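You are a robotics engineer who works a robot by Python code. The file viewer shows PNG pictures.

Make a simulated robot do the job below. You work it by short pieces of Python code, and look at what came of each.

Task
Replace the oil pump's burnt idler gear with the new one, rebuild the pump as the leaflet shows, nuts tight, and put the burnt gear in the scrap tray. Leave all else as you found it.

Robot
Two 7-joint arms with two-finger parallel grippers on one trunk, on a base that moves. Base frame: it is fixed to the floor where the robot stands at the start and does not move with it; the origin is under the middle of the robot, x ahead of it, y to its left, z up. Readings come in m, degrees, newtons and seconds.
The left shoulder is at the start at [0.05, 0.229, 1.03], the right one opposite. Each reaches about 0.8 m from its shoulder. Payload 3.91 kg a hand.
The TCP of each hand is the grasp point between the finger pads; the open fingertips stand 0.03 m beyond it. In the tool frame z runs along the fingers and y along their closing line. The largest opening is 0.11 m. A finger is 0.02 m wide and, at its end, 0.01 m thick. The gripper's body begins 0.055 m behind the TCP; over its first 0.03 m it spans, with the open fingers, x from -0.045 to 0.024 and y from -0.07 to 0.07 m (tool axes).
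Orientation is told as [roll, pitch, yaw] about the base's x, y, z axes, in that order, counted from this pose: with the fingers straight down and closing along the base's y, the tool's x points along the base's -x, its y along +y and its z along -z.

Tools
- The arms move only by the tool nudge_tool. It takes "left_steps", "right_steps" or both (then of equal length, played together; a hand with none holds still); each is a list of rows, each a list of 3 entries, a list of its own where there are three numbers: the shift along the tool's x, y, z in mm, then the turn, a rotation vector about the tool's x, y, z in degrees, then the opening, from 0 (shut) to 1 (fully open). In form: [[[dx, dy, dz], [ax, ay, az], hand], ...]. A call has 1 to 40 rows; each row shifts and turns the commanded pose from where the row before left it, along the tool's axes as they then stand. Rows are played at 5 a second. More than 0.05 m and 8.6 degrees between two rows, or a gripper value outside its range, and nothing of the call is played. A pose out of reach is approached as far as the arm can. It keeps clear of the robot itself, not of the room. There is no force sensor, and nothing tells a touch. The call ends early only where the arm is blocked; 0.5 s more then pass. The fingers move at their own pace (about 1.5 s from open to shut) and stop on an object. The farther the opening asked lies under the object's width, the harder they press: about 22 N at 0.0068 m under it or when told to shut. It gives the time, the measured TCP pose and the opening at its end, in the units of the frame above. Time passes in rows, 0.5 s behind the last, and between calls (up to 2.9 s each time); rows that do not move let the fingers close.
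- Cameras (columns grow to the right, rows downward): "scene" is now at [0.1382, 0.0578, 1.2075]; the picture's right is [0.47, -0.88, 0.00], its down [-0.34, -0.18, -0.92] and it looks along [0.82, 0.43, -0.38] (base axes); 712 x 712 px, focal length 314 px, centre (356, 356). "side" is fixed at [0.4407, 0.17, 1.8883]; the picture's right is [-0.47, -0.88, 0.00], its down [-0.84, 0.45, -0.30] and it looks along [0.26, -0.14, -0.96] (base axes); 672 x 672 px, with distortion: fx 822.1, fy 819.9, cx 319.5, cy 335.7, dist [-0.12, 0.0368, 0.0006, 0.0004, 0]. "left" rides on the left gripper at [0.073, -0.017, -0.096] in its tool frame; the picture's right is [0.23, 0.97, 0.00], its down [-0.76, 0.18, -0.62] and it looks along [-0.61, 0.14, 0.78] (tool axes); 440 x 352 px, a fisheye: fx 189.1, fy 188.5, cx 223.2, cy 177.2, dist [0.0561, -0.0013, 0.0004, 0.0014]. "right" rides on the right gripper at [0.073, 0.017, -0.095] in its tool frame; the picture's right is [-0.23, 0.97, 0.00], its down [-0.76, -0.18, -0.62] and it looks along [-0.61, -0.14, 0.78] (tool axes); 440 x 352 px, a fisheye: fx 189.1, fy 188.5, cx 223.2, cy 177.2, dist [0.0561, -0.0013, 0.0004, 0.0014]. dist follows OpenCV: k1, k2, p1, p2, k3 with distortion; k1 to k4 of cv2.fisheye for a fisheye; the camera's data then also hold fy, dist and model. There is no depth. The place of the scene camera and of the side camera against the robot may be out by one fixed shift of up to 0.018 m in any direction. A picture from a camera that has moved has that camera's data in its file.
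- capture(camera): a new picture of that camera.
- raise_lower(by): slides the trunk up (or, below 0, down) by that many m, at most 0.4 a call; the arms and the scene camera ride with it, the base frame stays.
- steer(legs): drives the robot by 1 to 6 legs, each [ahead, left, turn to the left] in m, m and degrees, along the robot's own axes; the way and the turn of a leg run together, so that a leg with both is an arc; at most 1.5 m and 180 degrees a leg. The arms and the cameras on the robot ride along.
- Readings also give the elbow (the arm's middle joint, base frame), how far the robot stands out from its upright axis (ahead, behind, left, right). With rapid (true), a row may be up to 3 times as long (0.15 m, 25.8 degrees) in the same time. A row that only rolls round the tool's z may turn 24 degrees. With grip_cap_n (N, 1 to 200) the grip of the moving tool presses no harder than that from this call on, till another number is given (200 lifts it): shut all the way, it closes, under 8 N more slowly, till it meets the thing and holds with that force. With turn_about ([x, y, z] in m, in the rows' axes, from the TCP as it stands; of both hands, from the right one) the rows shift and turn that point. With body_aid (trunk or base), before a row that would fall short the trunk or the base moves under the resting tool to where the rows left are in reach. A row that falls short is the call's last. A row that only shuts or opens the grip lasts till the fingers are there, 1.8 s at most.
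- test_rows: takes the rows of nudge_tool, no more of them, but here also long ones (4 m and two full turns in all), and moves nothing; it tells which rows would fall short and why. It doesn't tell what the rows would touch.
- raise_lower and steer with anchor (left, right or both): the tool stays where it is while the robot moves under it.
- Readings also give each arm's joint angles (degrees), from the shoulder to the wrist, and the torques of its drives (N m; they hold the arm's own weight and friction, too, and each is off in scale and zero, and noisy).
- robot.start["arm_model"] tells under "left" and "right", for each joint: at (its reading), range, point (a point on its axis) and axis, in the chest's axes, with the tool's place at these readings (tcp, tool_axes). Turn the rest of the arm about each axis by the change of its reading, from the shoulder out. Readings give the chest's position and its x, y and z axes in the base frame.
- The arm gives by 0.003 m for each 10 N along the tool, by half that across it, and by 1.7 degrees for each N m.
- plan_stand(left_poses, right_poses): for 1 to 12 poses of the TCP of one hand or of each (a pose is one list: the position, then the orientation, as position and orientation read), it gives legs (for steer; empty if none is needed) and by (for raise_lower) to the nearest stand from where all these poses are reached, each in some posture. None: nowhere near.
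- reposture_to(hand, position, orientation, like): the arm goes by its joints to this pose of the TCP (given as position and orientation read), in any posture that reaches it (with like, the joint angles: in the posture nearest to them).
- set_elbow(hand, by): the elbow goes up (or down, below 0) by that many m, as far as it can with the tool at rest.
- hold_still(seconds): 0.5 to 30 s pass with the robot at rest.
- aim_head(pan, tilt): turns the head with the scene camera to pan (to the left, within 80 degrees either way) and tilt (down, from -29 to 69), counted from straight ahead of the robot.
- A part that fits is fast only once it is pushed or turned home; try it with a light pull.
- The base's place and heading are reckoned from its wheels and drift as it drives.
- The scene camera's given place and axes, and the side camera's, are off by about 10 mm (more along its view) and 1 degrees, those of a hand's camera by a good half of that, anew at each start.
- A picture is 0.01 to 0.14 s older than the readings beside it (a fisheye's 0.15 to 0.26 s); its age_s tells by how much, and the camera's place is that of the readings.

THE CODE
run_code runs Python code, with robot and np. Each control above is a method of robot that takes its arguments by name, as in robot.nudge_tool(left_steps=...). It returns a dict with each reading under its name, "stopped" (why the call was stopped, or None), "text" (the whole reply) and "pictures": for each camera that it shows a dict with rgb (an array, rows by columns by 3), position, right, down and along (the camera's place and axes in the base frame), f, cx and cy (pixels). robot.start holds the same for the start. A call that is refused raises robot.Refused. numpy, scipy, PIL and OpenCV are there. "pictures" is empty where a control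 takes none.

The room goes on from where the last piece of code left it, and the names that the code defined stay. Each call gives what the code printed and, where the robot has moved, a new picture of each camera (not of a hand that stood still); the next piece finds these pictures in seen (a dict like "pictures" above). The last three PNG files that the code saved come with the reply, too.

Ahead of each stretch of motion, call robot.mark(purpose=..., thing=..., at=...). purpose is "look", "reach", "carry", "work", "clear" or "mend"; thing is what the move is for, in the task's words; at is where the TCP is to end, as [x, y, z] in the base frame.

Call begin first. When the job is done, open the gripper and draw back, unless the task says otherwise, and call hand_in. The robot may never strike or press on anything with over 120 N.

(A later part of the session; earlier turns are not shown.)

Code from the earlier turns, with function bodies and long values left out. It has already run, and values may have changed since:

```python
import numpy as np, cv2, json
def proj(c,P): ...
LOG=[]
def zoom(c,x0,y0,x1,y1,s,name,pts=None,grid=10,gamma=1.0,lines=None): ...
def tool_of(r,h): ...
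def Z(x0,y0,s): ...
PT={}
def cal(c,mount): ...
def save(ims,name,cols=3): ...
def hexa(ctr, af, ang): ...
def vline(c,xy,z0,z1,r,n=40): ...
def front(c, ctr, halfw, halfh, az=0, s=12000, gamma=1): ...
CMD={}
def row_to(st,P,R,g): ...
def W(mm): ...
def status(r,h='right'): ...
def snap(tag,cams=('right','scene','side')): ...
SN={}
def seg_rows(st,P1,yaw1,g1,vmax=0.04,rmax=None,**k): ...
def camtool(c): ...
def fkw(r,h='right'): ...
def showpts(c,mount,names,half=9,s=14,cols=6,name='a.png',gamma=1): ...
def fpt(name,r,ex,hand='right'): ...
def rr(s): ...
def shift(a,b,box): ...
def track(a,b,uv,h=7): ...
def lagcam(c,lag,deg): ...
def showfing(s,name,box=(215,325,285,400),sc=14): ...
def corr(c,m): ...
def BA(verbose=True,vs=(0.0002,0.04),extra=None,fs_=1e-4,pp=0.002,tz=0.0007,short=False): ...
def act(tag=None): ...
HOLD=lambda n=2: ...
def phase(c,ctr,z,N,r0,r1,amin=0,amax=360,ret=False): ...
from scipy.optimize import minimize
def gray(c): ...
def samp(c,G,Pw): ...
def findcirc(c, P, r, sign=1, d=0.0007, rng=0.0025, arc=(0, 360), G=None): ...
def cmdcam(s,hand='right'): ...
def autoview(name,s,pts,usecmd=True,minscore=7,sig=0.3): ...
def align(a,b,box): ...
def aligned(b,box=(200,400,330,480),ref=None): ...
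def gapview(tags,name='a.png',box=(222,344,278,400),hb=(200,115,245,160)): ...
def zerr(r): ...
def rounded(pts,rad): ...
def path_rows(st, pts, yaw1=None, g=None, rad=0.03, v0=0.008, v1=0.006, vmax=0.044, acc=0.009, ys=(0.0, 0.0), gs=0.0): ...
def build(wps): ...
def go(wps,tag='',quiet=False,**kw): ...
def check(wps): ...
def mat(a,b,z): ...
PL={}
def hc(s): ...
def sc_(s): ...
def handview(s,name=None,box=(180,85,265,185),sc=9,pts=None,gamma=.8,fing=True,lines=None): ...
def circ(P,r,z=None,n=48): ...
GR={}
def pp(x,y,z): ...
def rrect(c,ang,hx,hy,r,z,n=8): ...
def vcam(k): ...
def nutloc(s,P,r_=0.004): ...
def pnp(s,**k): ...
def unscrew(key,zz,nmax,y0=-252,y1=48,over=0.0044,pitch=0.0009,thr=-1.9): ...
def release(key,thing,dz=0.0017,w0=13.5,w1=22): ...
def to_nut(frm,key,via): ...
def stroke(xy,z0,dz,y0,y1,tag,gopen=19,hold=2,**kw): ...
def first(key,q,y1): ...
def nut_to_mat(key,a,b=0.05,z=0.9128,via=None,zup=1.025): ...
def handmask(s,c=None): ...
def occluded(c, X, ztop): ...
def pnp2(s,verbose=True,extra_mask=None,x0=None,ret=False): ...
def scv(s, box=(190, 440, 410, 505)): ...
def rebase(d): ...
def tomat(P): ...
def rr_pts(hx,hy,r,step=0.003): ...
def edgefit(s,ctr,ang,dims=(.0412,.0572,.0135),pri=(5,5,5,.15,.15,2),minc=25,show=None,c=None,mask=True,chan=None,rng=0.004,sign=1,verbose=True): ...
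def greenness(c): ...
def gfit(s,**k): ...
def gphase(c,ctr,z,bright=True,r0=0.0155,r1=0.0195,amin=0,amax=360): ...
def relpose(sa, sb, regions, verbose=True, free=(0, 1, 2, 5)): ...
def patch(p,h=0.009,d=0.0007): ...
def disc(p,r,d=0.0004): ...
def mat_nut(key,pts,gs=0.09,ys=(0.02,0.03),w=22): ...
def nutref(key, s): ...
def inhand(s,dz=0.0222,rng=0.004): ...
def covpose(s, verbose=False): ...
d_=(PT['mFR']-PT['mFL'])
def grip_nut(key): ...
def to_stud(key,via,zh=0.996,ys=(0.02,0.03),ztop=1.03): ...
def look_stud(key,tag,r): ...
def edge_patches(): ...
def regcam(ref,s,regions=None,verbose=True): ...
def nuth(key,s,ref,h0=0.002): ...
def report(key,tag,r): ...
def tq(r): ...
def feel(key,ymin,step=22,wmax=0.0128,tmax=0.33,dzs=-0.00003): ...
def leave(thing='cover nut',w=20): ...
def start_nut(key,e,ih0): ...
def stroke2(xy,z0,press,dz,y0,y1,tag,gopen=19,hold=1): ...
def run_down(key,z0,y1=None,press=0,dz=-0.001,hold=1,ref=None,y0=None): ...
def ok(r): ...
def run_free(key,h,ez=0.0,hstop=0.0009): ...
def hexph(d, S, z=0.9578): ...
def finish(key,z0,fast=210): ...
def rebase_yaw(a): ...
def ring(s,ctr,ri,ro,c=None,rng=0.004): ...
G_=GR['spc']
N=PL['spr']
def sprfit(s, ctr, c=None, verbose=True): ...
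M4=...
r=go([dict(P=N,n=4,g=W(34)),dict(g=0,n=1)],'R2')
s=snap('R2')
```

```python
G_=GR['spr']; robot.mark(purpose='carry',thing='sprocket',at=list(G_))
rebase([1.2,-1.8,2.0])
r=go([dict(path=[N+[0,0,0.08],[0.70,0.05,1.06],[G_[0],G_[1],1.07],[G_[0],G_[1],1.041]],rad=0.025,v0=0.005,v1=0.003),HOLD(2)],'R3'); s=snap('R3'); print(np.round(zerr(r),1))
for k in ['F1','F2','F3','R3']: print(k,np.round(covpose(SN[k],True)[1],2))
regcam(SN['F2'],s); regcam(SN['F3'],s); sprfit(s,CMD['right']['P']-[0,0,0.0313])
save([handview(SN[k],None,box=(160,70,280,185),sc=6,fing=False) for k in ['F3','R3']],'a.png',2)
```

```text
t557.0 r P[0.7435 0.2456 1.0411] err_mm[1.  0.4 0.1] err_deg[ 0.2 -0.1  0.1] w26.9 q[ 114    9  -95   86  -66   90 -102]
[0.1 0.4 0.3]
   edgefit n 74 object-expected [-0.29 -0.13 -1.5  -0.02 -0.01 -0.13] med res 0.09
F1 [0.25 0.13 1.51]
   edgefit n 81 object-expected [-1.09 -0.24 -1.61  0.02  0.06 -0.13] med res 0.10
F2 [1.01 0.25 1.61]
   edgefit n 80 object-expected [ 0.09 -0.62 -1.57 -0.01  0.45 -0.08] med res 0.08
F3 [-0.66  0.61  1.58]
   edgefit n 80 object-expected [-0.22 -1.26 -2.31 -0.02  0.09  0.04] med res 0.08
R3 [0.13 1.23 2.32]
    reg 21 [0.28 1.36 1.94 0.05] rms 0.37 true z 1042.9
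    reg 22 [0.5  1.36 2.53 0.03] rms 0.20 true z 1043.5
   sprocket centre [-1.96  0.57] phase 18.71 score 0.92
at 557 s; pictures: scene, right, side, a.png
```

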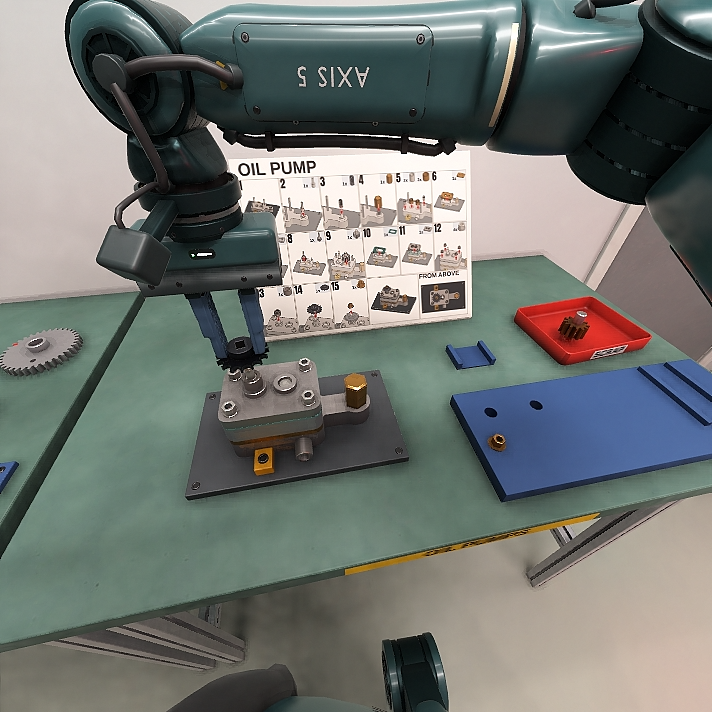

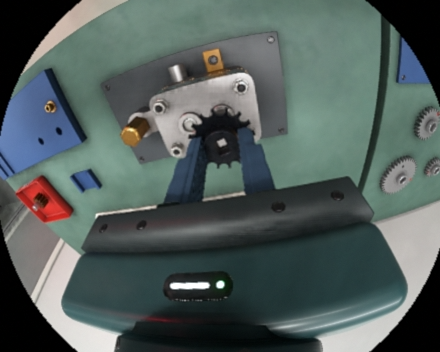

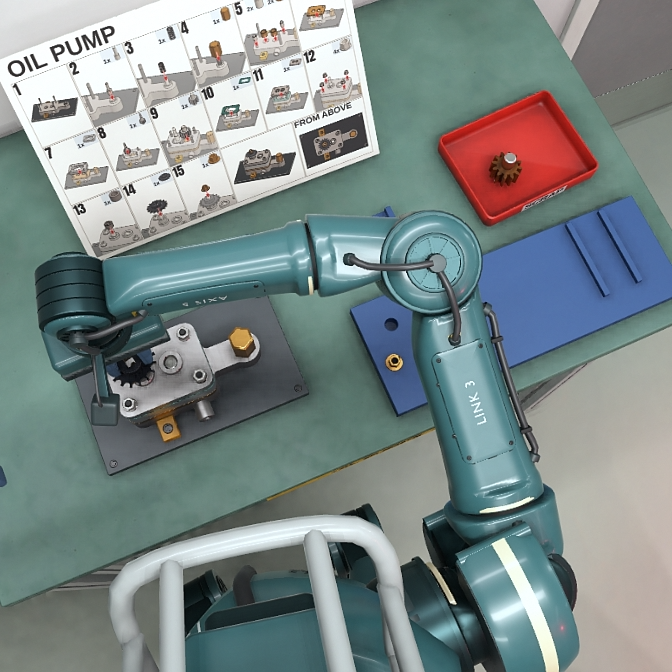

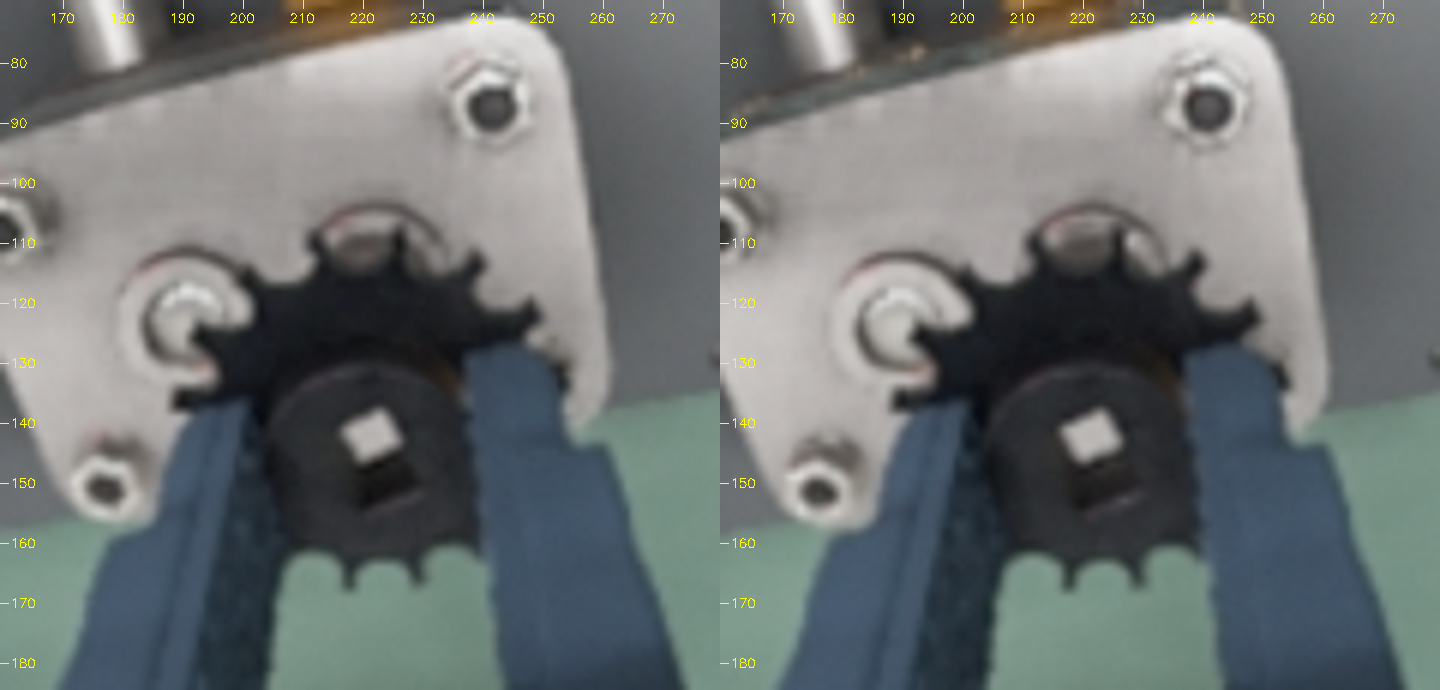

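```python
rebase([-0.55,1.05,0.5])
r=go([dict(P=[G_[0],G_[1],1.038],n=1),dict(path=[[G_[0],G_[1],1.0175]],v0=0.004,v1=0.0015,vmax=0.004,acc=0.0006),HOLD(2)],'R4'); s=snap('R4'); e=zerr(r); print(np.round(e,1),r['right_joint torques']); y=regcam(SN['F2'],s)[1]; sprfit(s,CMD['right']['P']-[0,0,0.0313])
save([handview(SN[k],None,box=(160,70,280,185),sc=6,fing=False) for k in ['F2','R4']],'a.png',2)
zoom(s['scene'],215,330,295,420,9,'b.png',gamma=0.7)
```

```text
t559.1 r P[0.7441 0.2442 1.0162] err_mm[ 1.6 -1.  -1.3] err_deg[ 0.4 -0.1  0. ] w26.9 q[ 112    9  -96   88  -68   88 -102]
[-1.3 -0.7 -1.3] [9.61, 3.25, 4.97, -1.7, -0.09, 0.42, 0.03]
    reg 21 [0.95 0.18 0.17 0.04] rms 0.22 true z 1017.7
   sprocket centre [-2.03  0.63] phase 18.52 score 0.93
at 559 s; pictures: scene, right, side, a.png, b.png
```

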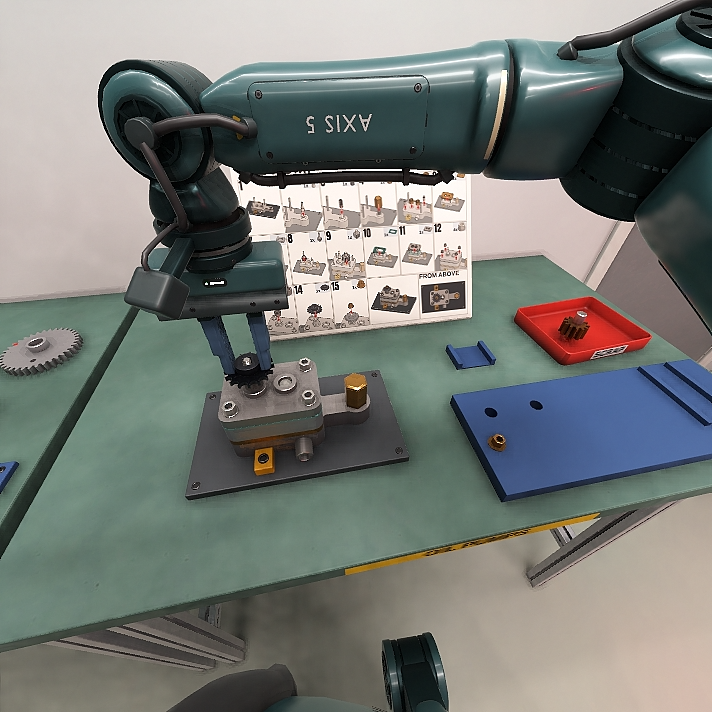

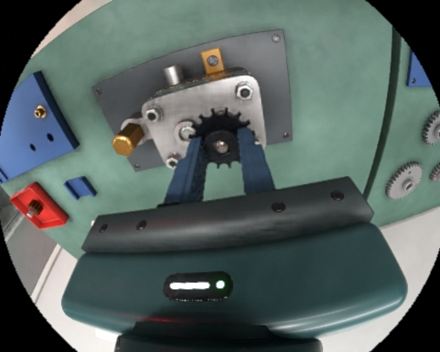

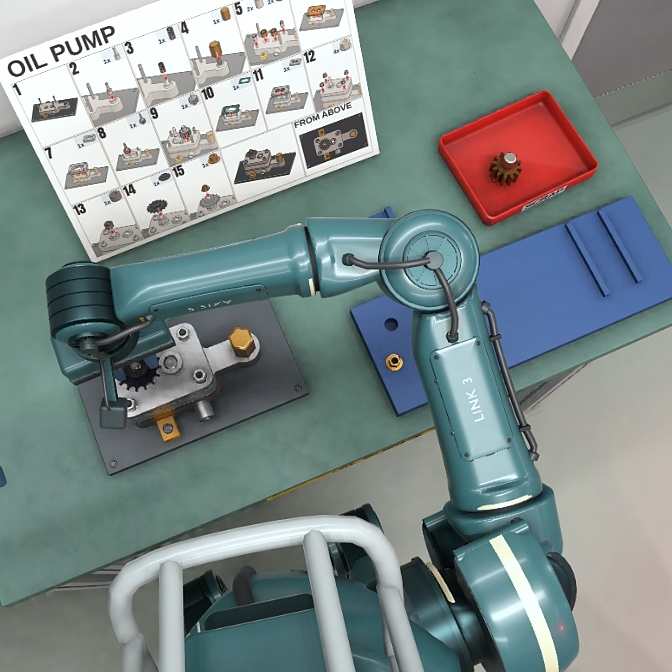

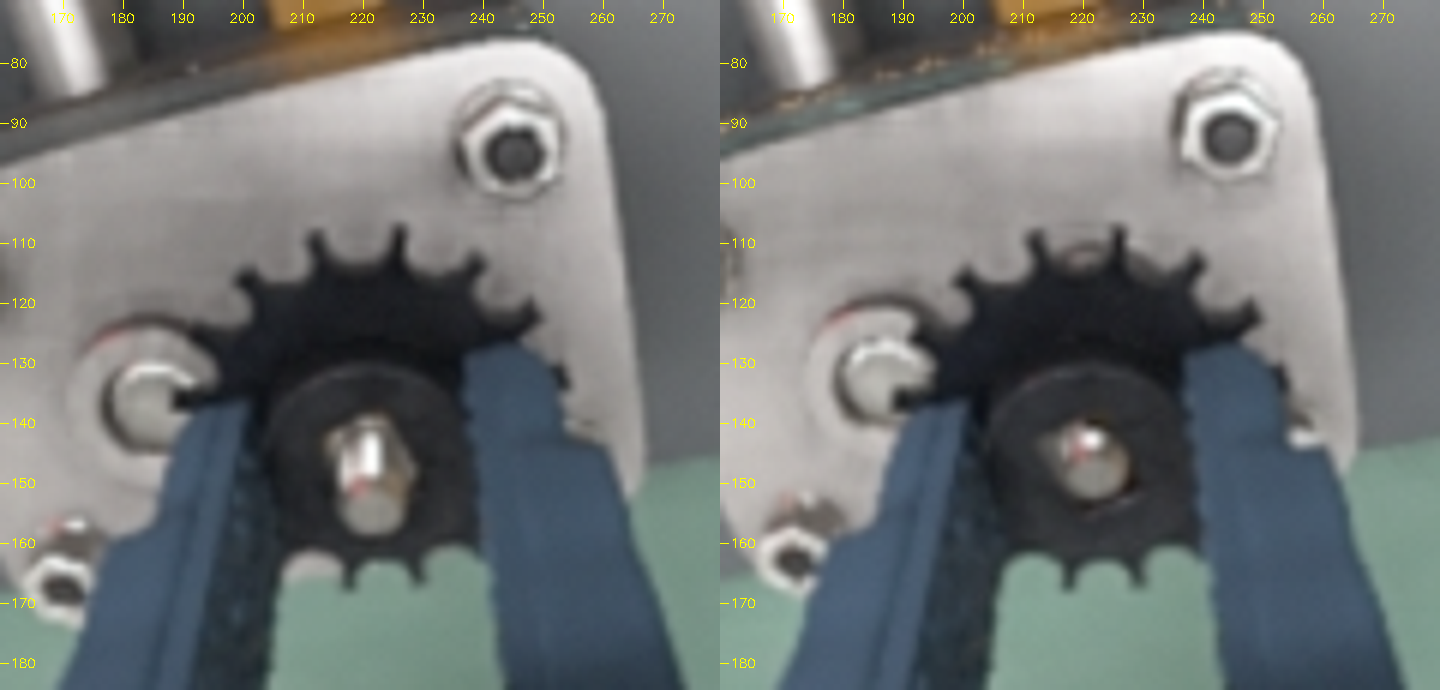

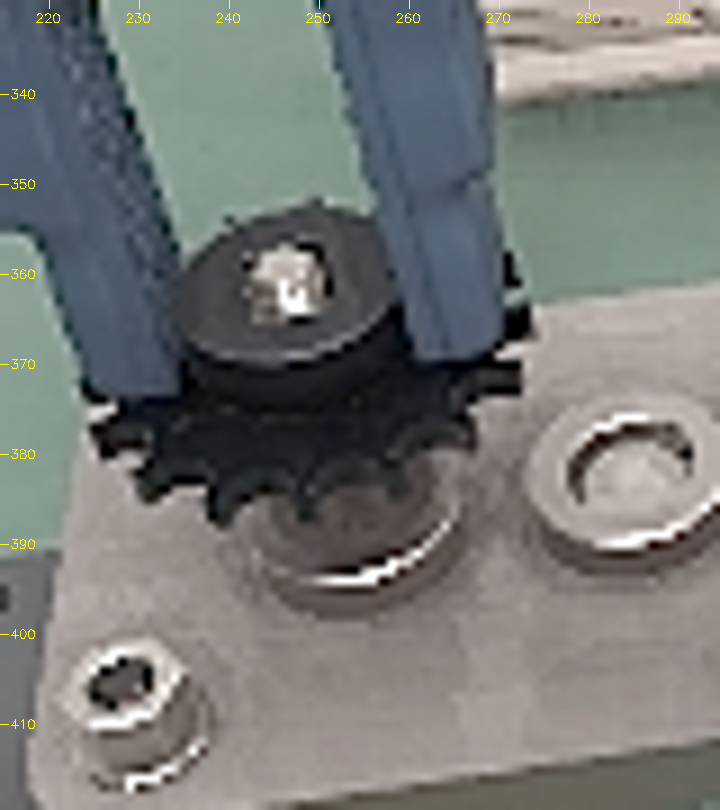

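```python
r=go([dict(P=[G_[0],G_[1],1.0072],n=4),HOLD(2)],'R5'); s=snap('R5'); e=zerr(r); print(np.round(e,1),r['right_joint torques']); y=regcam(SN['F2'],s)[1]; sprfit(s,CMD['right']['P']-[0,0,0.0313])
save([handview(SN[k],None,box=(160,70,280,185),sc=6,fing=False) for k in ['F2','R5']],'a.png',2)
save([zoom(SN[k]['scene'],215,335,295,420,8,None,gamma=0.7) for k in ['F2','R5']],'b.png',2)
print([ (t,round(r_['cmd']['right']['yaw'],1) if 'right' in r_['cmd'] else r_['cmd']['yaw']) for t,r_ in LOG if 'cmd' in r_][:30])
for k in ['A1','A2','A3','A3b','B1','B2','B3','B4','B5','C1','C2','C3','D0','D1']: print(k,SN[k]['cmd']['right']['P'],SN[k]['cmd']['right'].get('yaw'),SN[k]['r']['right_gripper_width'],SN[k]['r']['right_joint torques'][6])
```

```text
t560.4 r P[0.7445 0.2453 1.008 ] err_mm[2.  0.1 0.8] err_deg[ 0.4 -0.1  0. ] w26.9 q[ 111    9  -97   89  -69   87 -101]
[0.8 0.6 0. ] [8.98, 2.47, 4.74, -1.17, 0.08, 0.53, -0.01]
    reg 21 [0.87 0.3  1.83 0.02] rms 0.20 true z 1009.0
   sprocket centre [-2.07  0.6 ] phase 18.67 score 0.94
[('A1', -90), ('A2', -170), ('A3', -245.7), ('B1', -245.7), ('B2', -245.7), ('B3', -211.7), ('B4', -200.7), ('B5', 34.3), ('C1', 34.3), ('C2', 0), ('C3', 34.3), ('D0', 34.3), ('D1', 34.3), ('E1', -5.7), ('E2', -5.7), ('E3', -5.7), ('E4', -5.7), ('F1', -5.7), ('F2', -5.7), ('F3', -5.7), ('F4', -5.7), ('F5', -5.7), ('G1', -5.7), ('G2', -5.7), ('G3', -5.7), ('G4', -5.7), ('G5', -5.7), ('G6', -5.7), ('H1', -245.5), ('H2', -245.5)]
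A1 [0.7428 0.2343 1.13  ] -90 0.0801 -0.02
A2 [0.7428 0.2413 1.08  ] -170 0.055 -0.06
A3 [0.7428 0.2443 1.048 ] -245.7 0.03 0.03
A3b [0.7428 0.2443 1.048 ] -245.7 0.03 -0.01
B1 [0.7433 0.2447 1.0216] -245.7 0.022 -0.04
B2 [0.7433 0.2447 1.0216] -245.7 0.0123 -0.01
B3 [0.7433 0.2447 1.0216] -211.7 0.0123 0.09
B4 [0.7433 0.2447 1.0216] -200.7 0.0123 0.07
B5 [0.7433 0.2447 1.0226] 34.3 0.0123 -0.04
C1 [0.7431 0.2449 1.0236] 34.3 0.0123 0.11
C2 [0.7431 0.2449 1.0236] 0 0.0201 -0.05
C3 [0.7431 0.2449 1.0258] 34.3 0.0123 0.06
D0 [0.7431 0.2449 1.027 ] 34.3 0.0123 -0.02
D1 [0.7431 0.2449 1.0279] 34.3 0.0123 -0.01
at 560 s; pictures: scene, right, side, a.png, b.png
```

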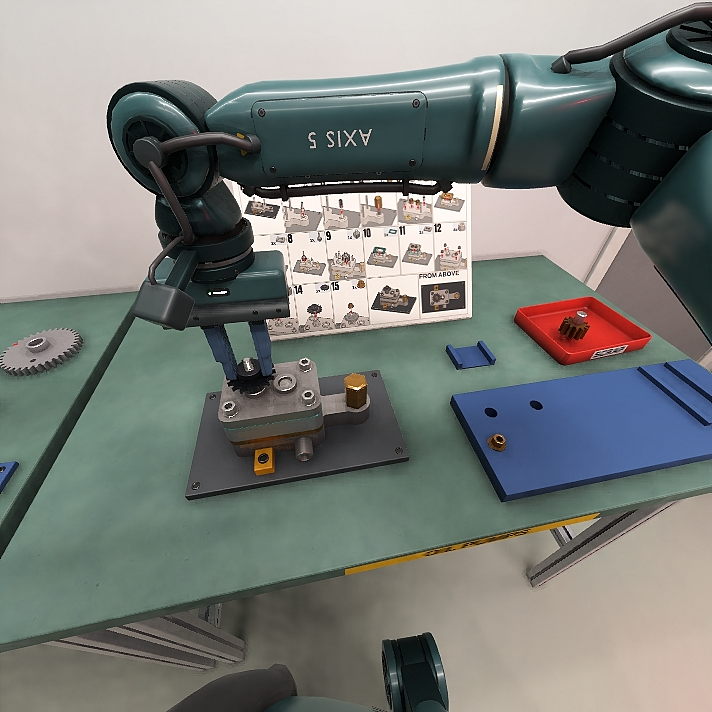

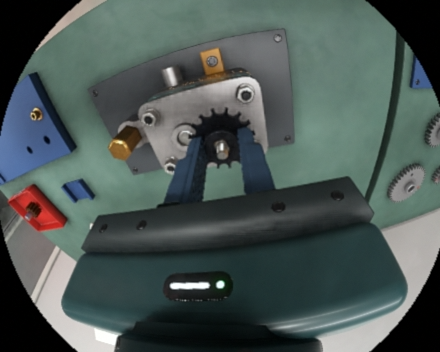

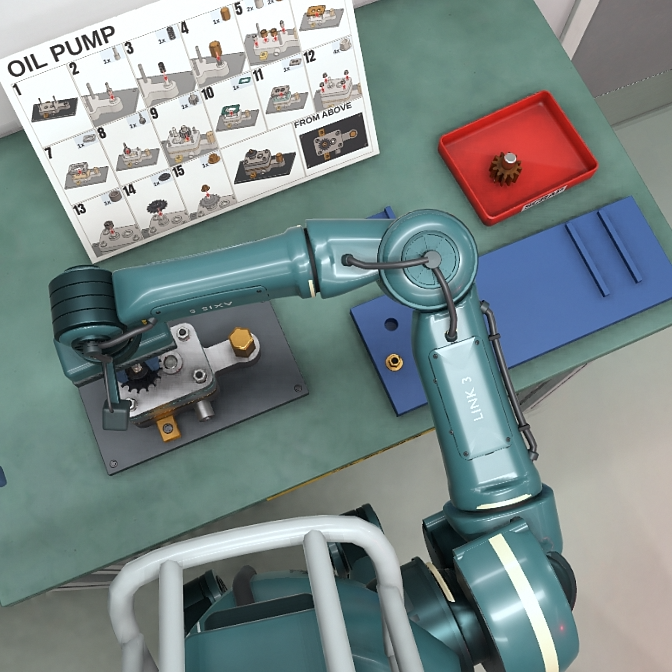

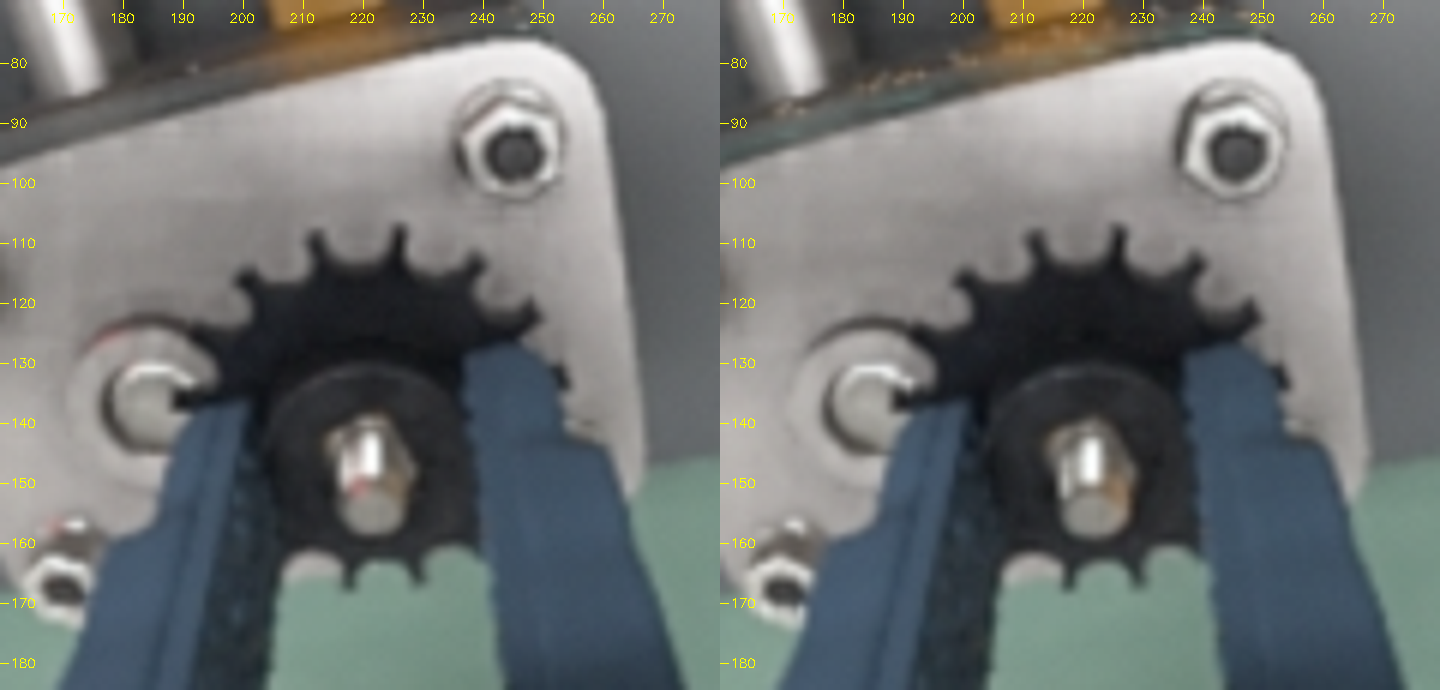

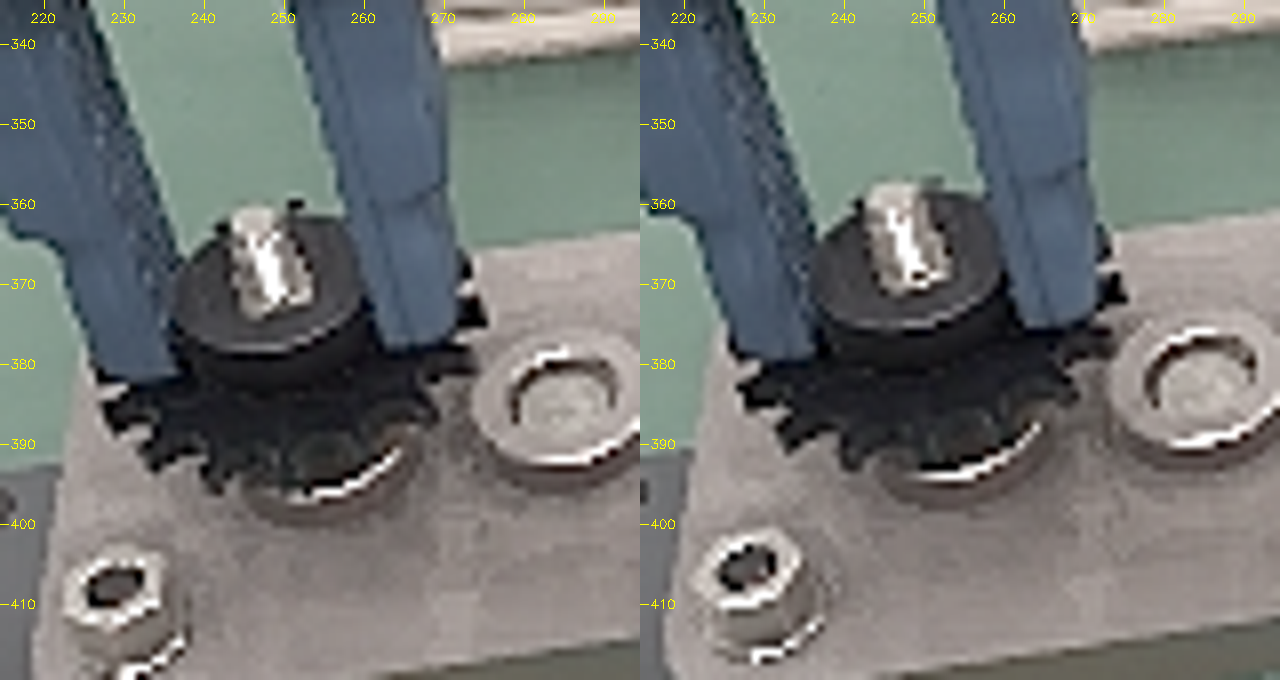

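```python
robot.mark(purpose='clear',thing='sprocket',at=[G_[0],G_[1],1.04])
r=go([dict(P=[G_[0],G_[1],1.0085],g=W(35),n=1)],'R6',quiet=True); s=snap('R6')
N=PL['fn']; robot.mark(purpose='reach',thing='flange nut',at=list(N))
rebase([-0.5,0.8,-1.0])
r=go([dict(path=[[G_[0],G_[1],1.06],[0.68,0.09,1.03],N+[0,0,0.07],N+[0,0,0.016]],g=W(22),gs=0.07,rad=0.022,v0=0.006,v1=0.004),HOLD(2)],'S1'); s=snap('S1'); print(np.round(zerr(r),1))
save([handview(SN[k],None,box=(185,110,260,175),sc=6,fing=False) for k in ['B2','D1','E1','E3','E4','S1']],'a.png',3)
for k in ['B1','B2','B5','C1','C3','D0','D1','E1','E2','E3','E4']: print(k,inhand(SN[k],dz=0.0236))
top=np.array([N[0],N[1],N[2]-0.0236]); q,sc=findcirc(hc(s),top,0.004,1,rng=0.004); print(np.round((q-top)*1000,2),sc)
M5=[patch(PT['mNL'],0.012),patch([0.6265,-0.0347,0.888],0.012)]+[patch(PT['mNL']+d_*a) for a in (0.12,0.25,0.4,0.55)]+[patch(PT['mNL']*.7+PT['mFL']*.3),patch(PT['sNR']),patch(PT['pNR']),patch(PT['cap'],0.016),patch(PT['clamp'])]
for k in ['E3','E4']: relpose(SN[k],s,M5)
zoom(s['side'],100,330,240,440,8,'c.png'); zoom(s['scene'],200,340,390,480,7,'b.png')
```

```text
t564.5 r P[ 0.6287 -0.0365  0.932 ] err_mm[ 2.2 -1.8  0.8] err_deg[0.  0.  0.1] w22.2 q[ 110   70 -106  132  -83   87 -117]
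[ 0.8 -0.6  0.7]
B1 (array([-5.856 ,  4.0406]), np.float64(3.9145233631134033))
B2 (array([-5.7718,  3.075 ]), np.float64(3.23781156539917))
B5 (array([-6.0173,  2.8047]), np.float64(2.7386934757232666))
C1 (array([-5.2149,  2.0703]), np.float64(2.8114078044891357))
C3 (array([-1.1251, -4.3057]), np.float64(2.2933952808380127))
D0 (array([-1.565 ,  1.4681]), np.float64(2.4456872940063477))
D1 (array([-0.1549,  0.8893]), np.float64(3.35453200340271))
E1 (array([-0.6355, -0.0306]), np.float64(4.405096054077148))
E2 (array([-0.6626,  0.0702]), np.float64(4.476335525512695))
E3 (array([-0.6711,  0.0419]), np.float64(4.289006233215332))
E4 (array([-0.9856,  0.9596]), np.float64(6.170069694519043))
[-0.73  2.11  0.  ] 6.537723064422607
   relpose 8 [ 0.65 -2.31 -1.05  0.08] rms 0.16
   relpose 9 [ 0.95 -1.31  1.38  0.14] rms 0.26
at 565 s; pictures: scene, right, side, a.png, c.png, b.png
```

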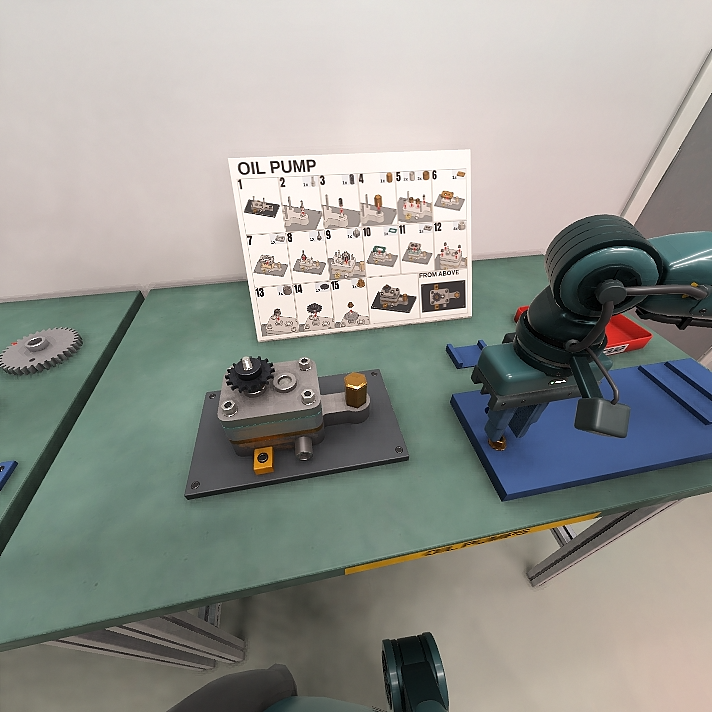

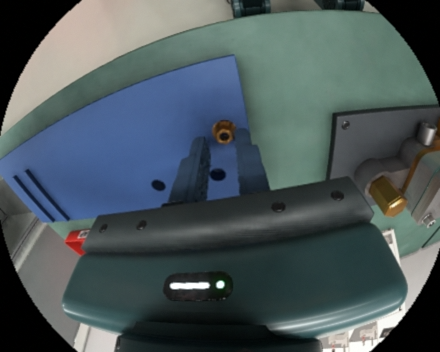

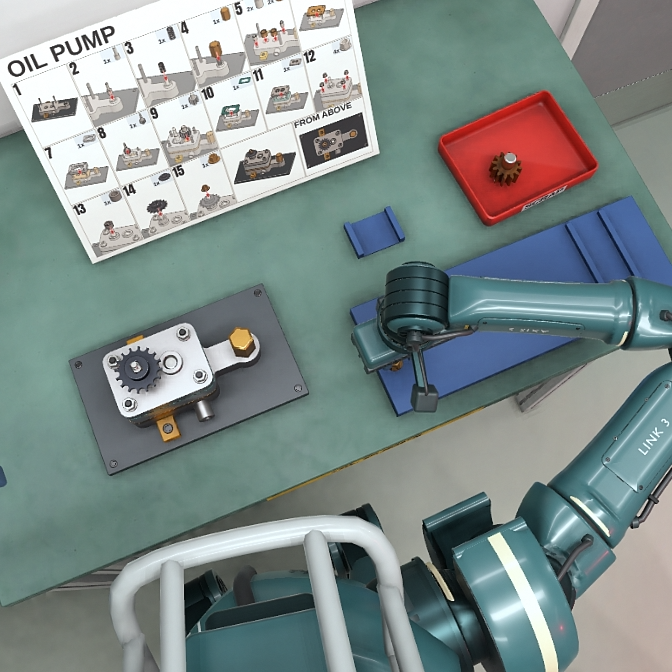

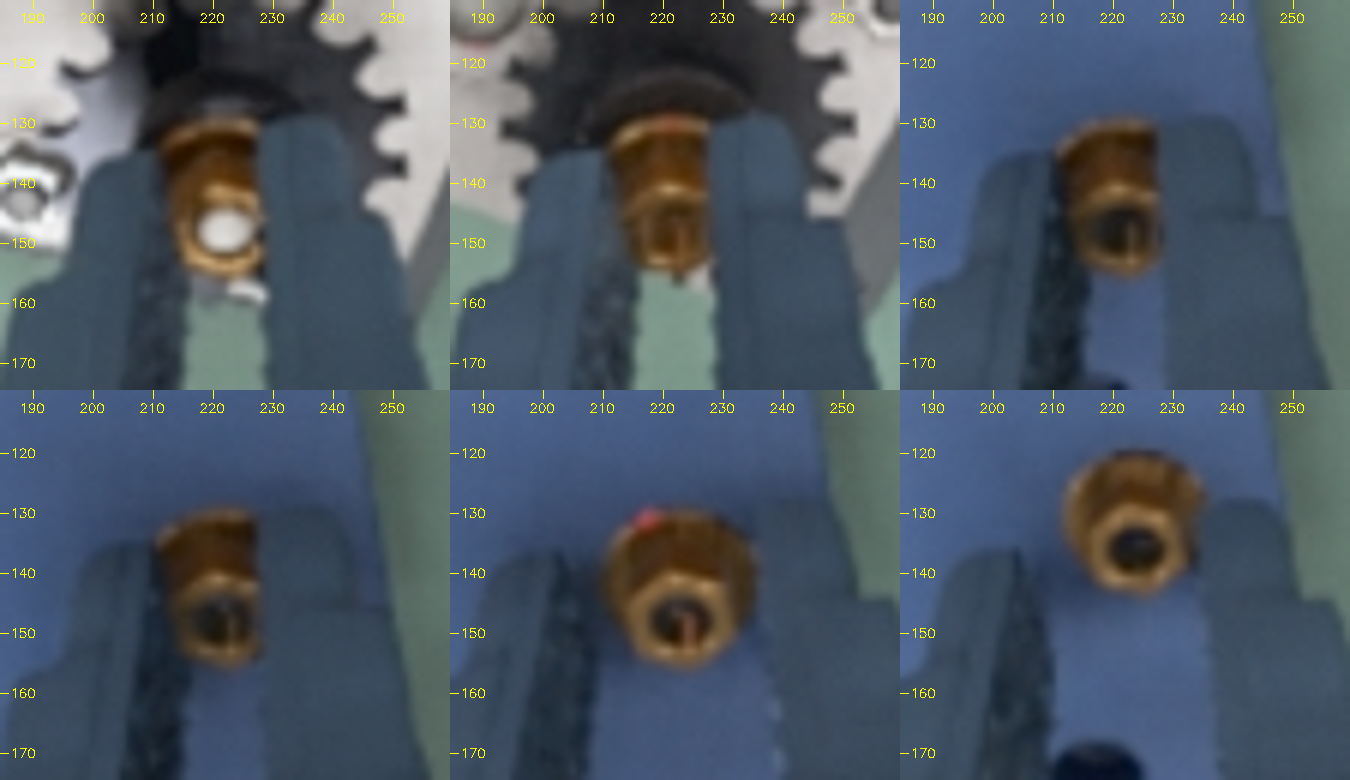

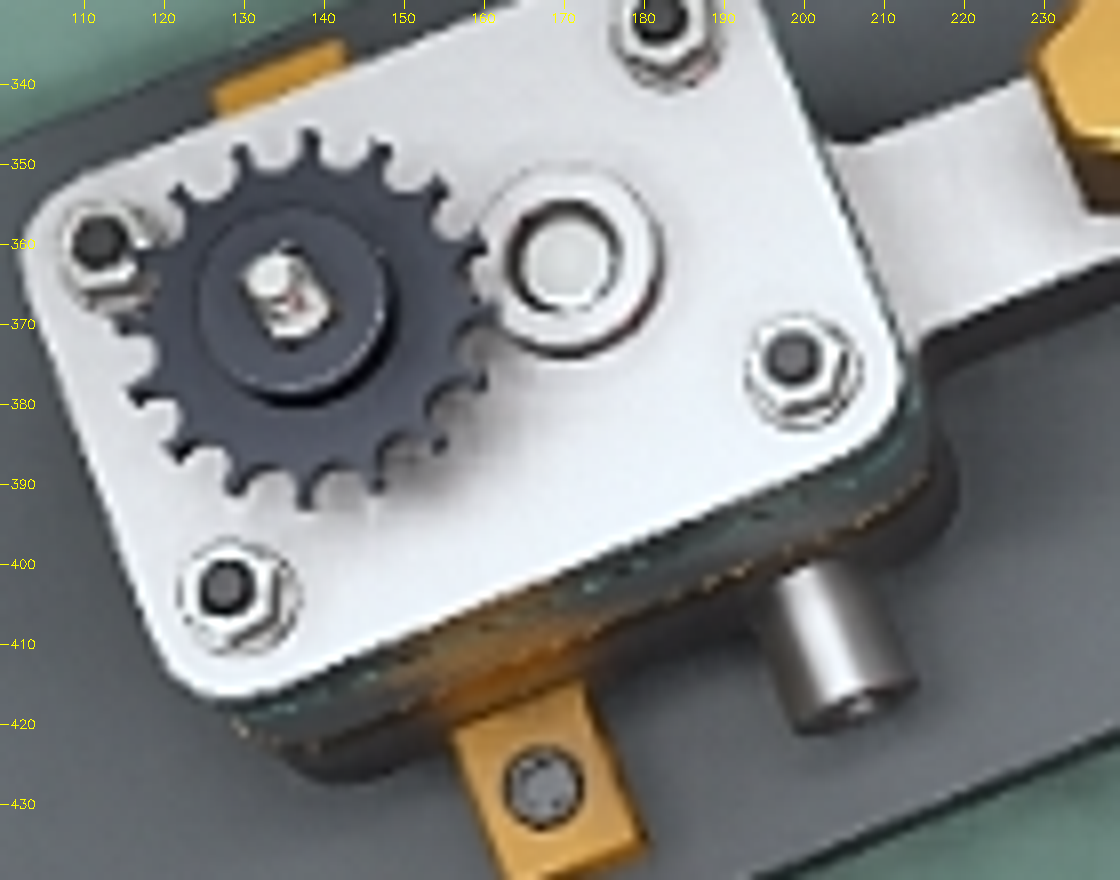

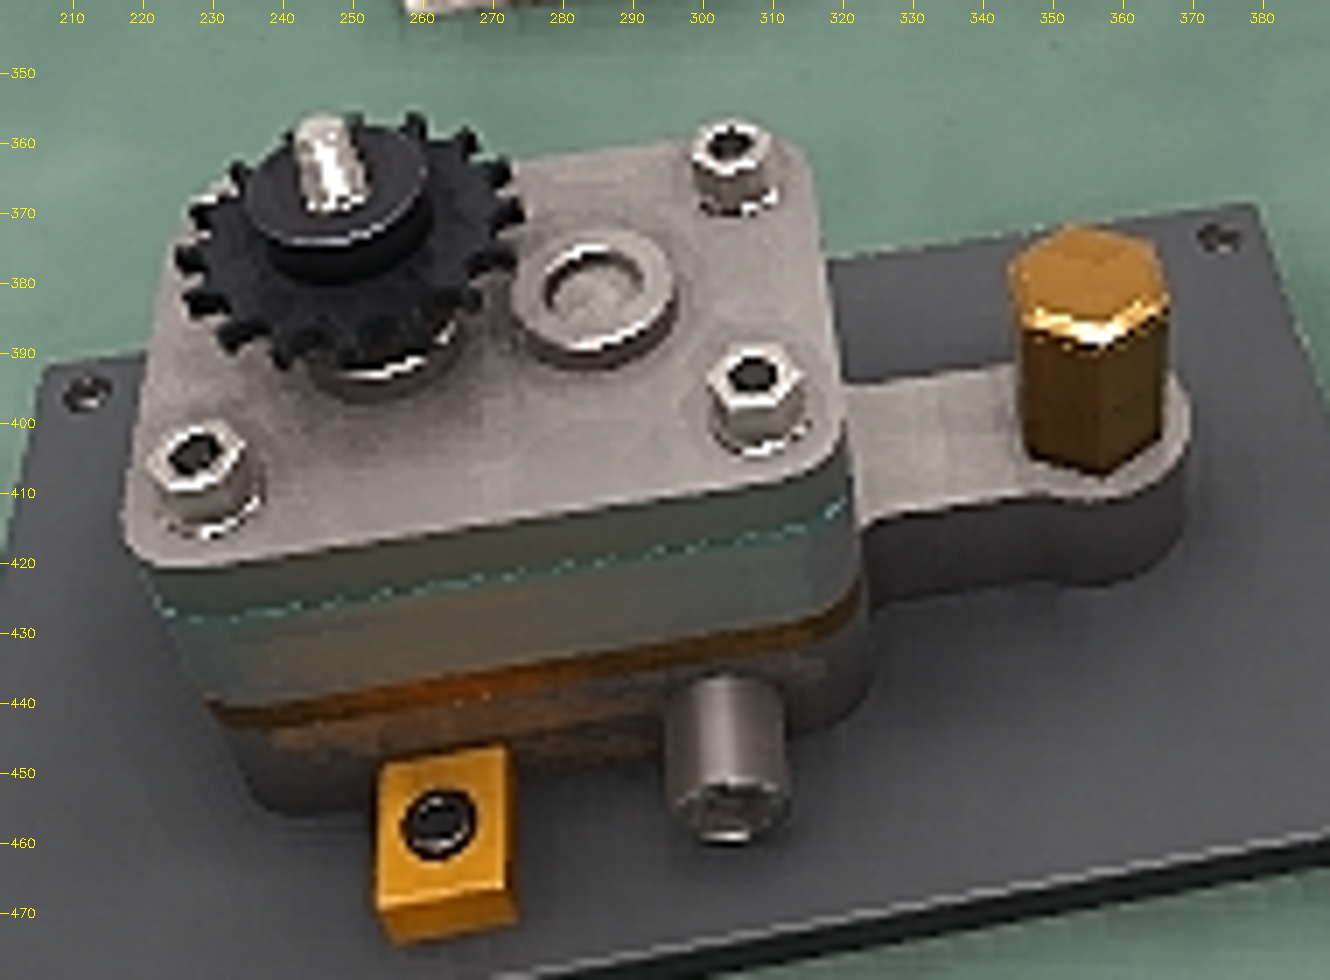

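```python
rebase([0.65,-2.3,0.6])
r=go([dict(P=N,n=3,g=W(19)),dict(g=0,n=1)],'S2'); s=snap('S2'); print(np.round(zerr(r),1),r['right_joint torques'],inhand(s,dz=0.0236)); relpose(SN['E3'],s,M5)
save([handview(SN[k],None,box=(185,110,260,175),sc=8,fing=False) for k in ['E3','S2']],'a.png',2)
for k in ['B2','B4','B5','C1','C3','D0','D1']:
    d,e,x=covpose(SN[k]); print(k,'true pos',np.round(SN[k]['cmd']['right']['P']*1000+e,1),'yawerr %.1f'%-x[5])
```

```text
t566.0 r P[ 0.6282 -0.0337  0.9141] err_mm[ 1.7  1.  -1.1] err_deg[0.  0.  0.1] w12.2 q[ 108   69 -107  133  -86   85 -116]
[-1.1 -0.6 -1. ] [5.4, -1.19, 4.84, -0.16, 0.06, 0.07, 0.0] (array([0.2946, 0.0127]), np.float64(5.212251663208008))
   relpose 8 [ 0.46  0.31 -1.52 -0.  ] rms 0.12
B2 true pos [ 743.9  243.5 1022.7] yawerr 0.1
B4 true pos [ 744.8  244.4 1022.7] yawerr -0.2
B5 true pos [ 742.5  244.3 1024. ] yawerr -0.5
C1 true pos [ 742.4  244.6 1025.5] yawerr -0.1
C3 true pos [ 742.8  244.9 1025.5] yawerr -0.4
D0 true pos [ 742.5  244.7 1026.5] yawerr -1.2
D1 true pos [ 742.2  244.9 1030.1] yawerr -3.4
at 566 s; pictures: scene, right, side, a.png
```

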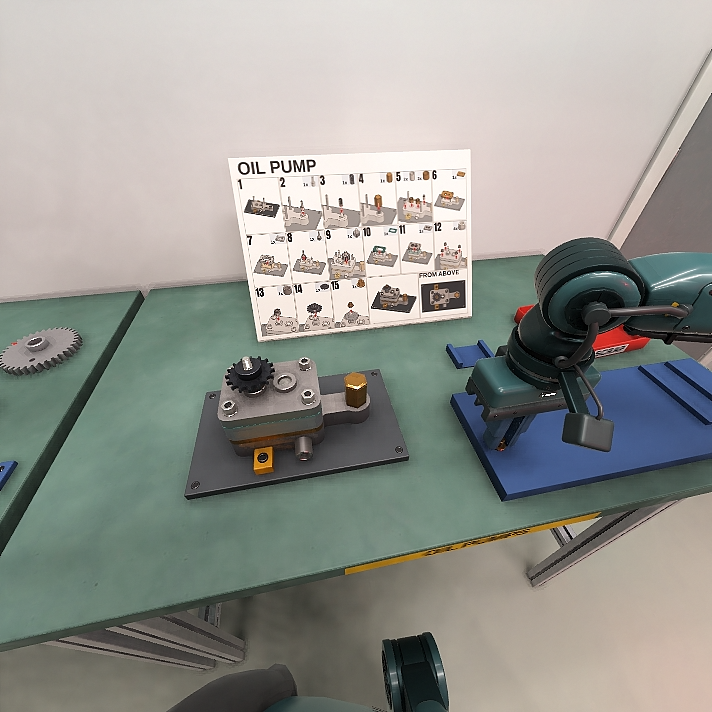

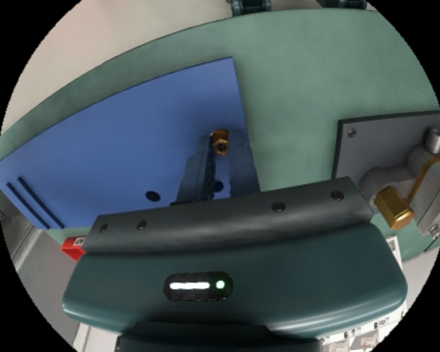

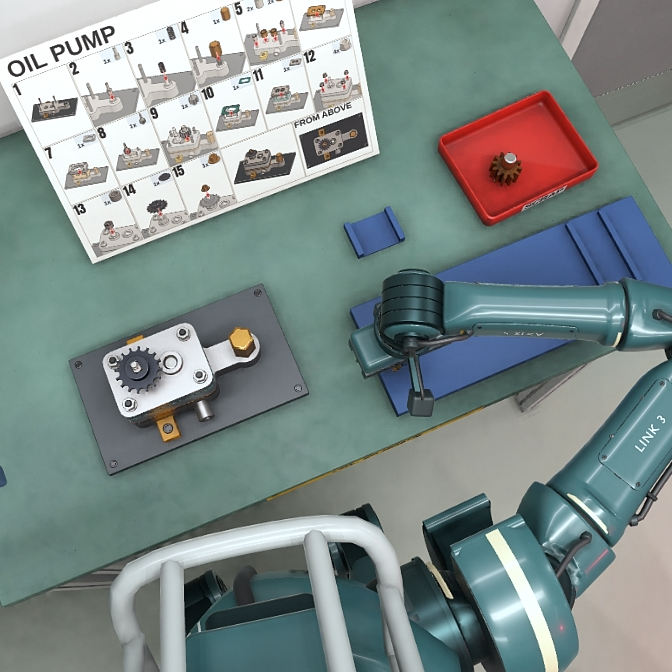

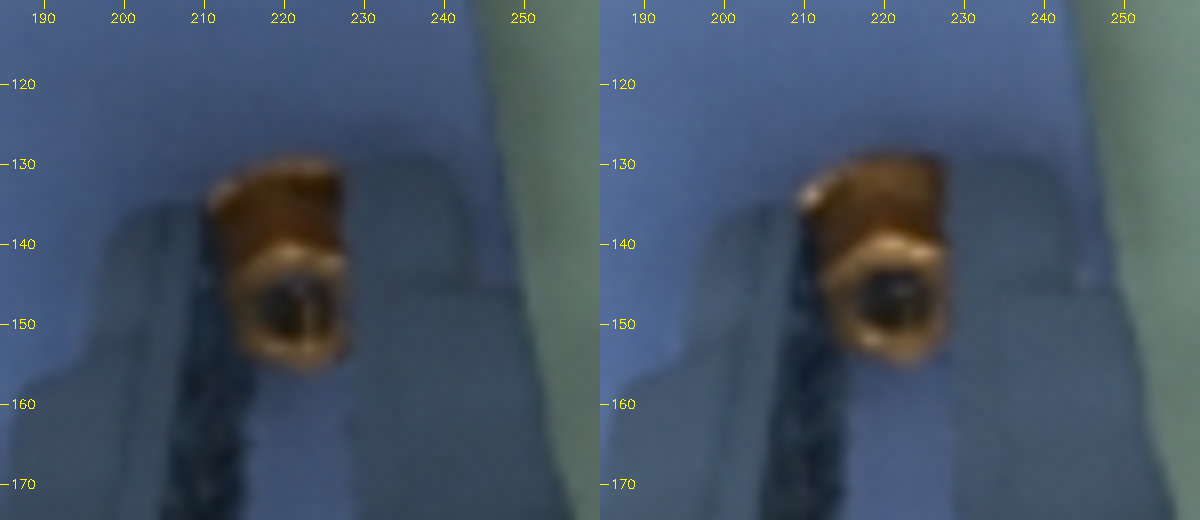

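```python
TF=np.array([0.7430,0.2452]); robot.mark(purpose='carry',thing='flange nut',at=[*TF,1.027])
rebase([0,0.5,1.0])
r=go([dict(path=[N+[0,0,0.08],[0.69,0.12,1.065],[*TF,1.072],[*TF,1.0405]],yaw=34.3,ys=(0.03,0.03),rad=0.025,v0=0.005,v1=0.003),HOLD(2)],'S3'); s=snap('S3'); print(np.round(zerr(r),1))
d,e,x=covpose(s,True); print(np.round(e,2)); regcam(SN['C3'],s); regcam(SN['C1'],s)
for k in ['B5','C1','C3','S3']:
    print(k,end=''); sprfit(SN[k],np.array([0.7433,0.2451,0.974]),c=covpose(SN[k])[0])
save([handview(SN[k],None,box=(160,70,280,185),sc=6,fing=False) for k in ['C3','S3']],'a.png',2)
zoom(s['scene'],215,320,295,410,9,'b.png',gamma=0.7)
```

```text
t569.3 r P[0.745  0.2455 1.0398] err_mm[ 2.   0.3 -0.7] err_deg[ 0.1 -0.   0. ] w12.1 q[ 111    9  -92   86  -69   92 -142]
[-0.7 -2.  -0.5]
   edgefit n 80 object-expected [-0.49  0.1  -0.26  0.03  0.26  0.24] med res 0.08
[ 0.26 -0.07  0.25]
    reg 19 [ 0.58 -0.19  0.44 -0.03] rms 0.23 true z 1040.9
    reg 19 [ 0.58 -0.23  0.32 -0.02] rms 0.22 true z 1040.8
B5   sprocket centre [ 0.27 -0.14] phase 12.90 score 0.91
C1   sprocket centre [0.28 0.24] phase 13.83 score 0.89
C3   sprocket centre [0.19 0.49] phase 14.92 score 0.91
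S3   sprocket centre [-0.61 -0.1 ] phase 18.85 score 0.88
at 569 s; pictures: scene, right, side, a.png, b.png
```

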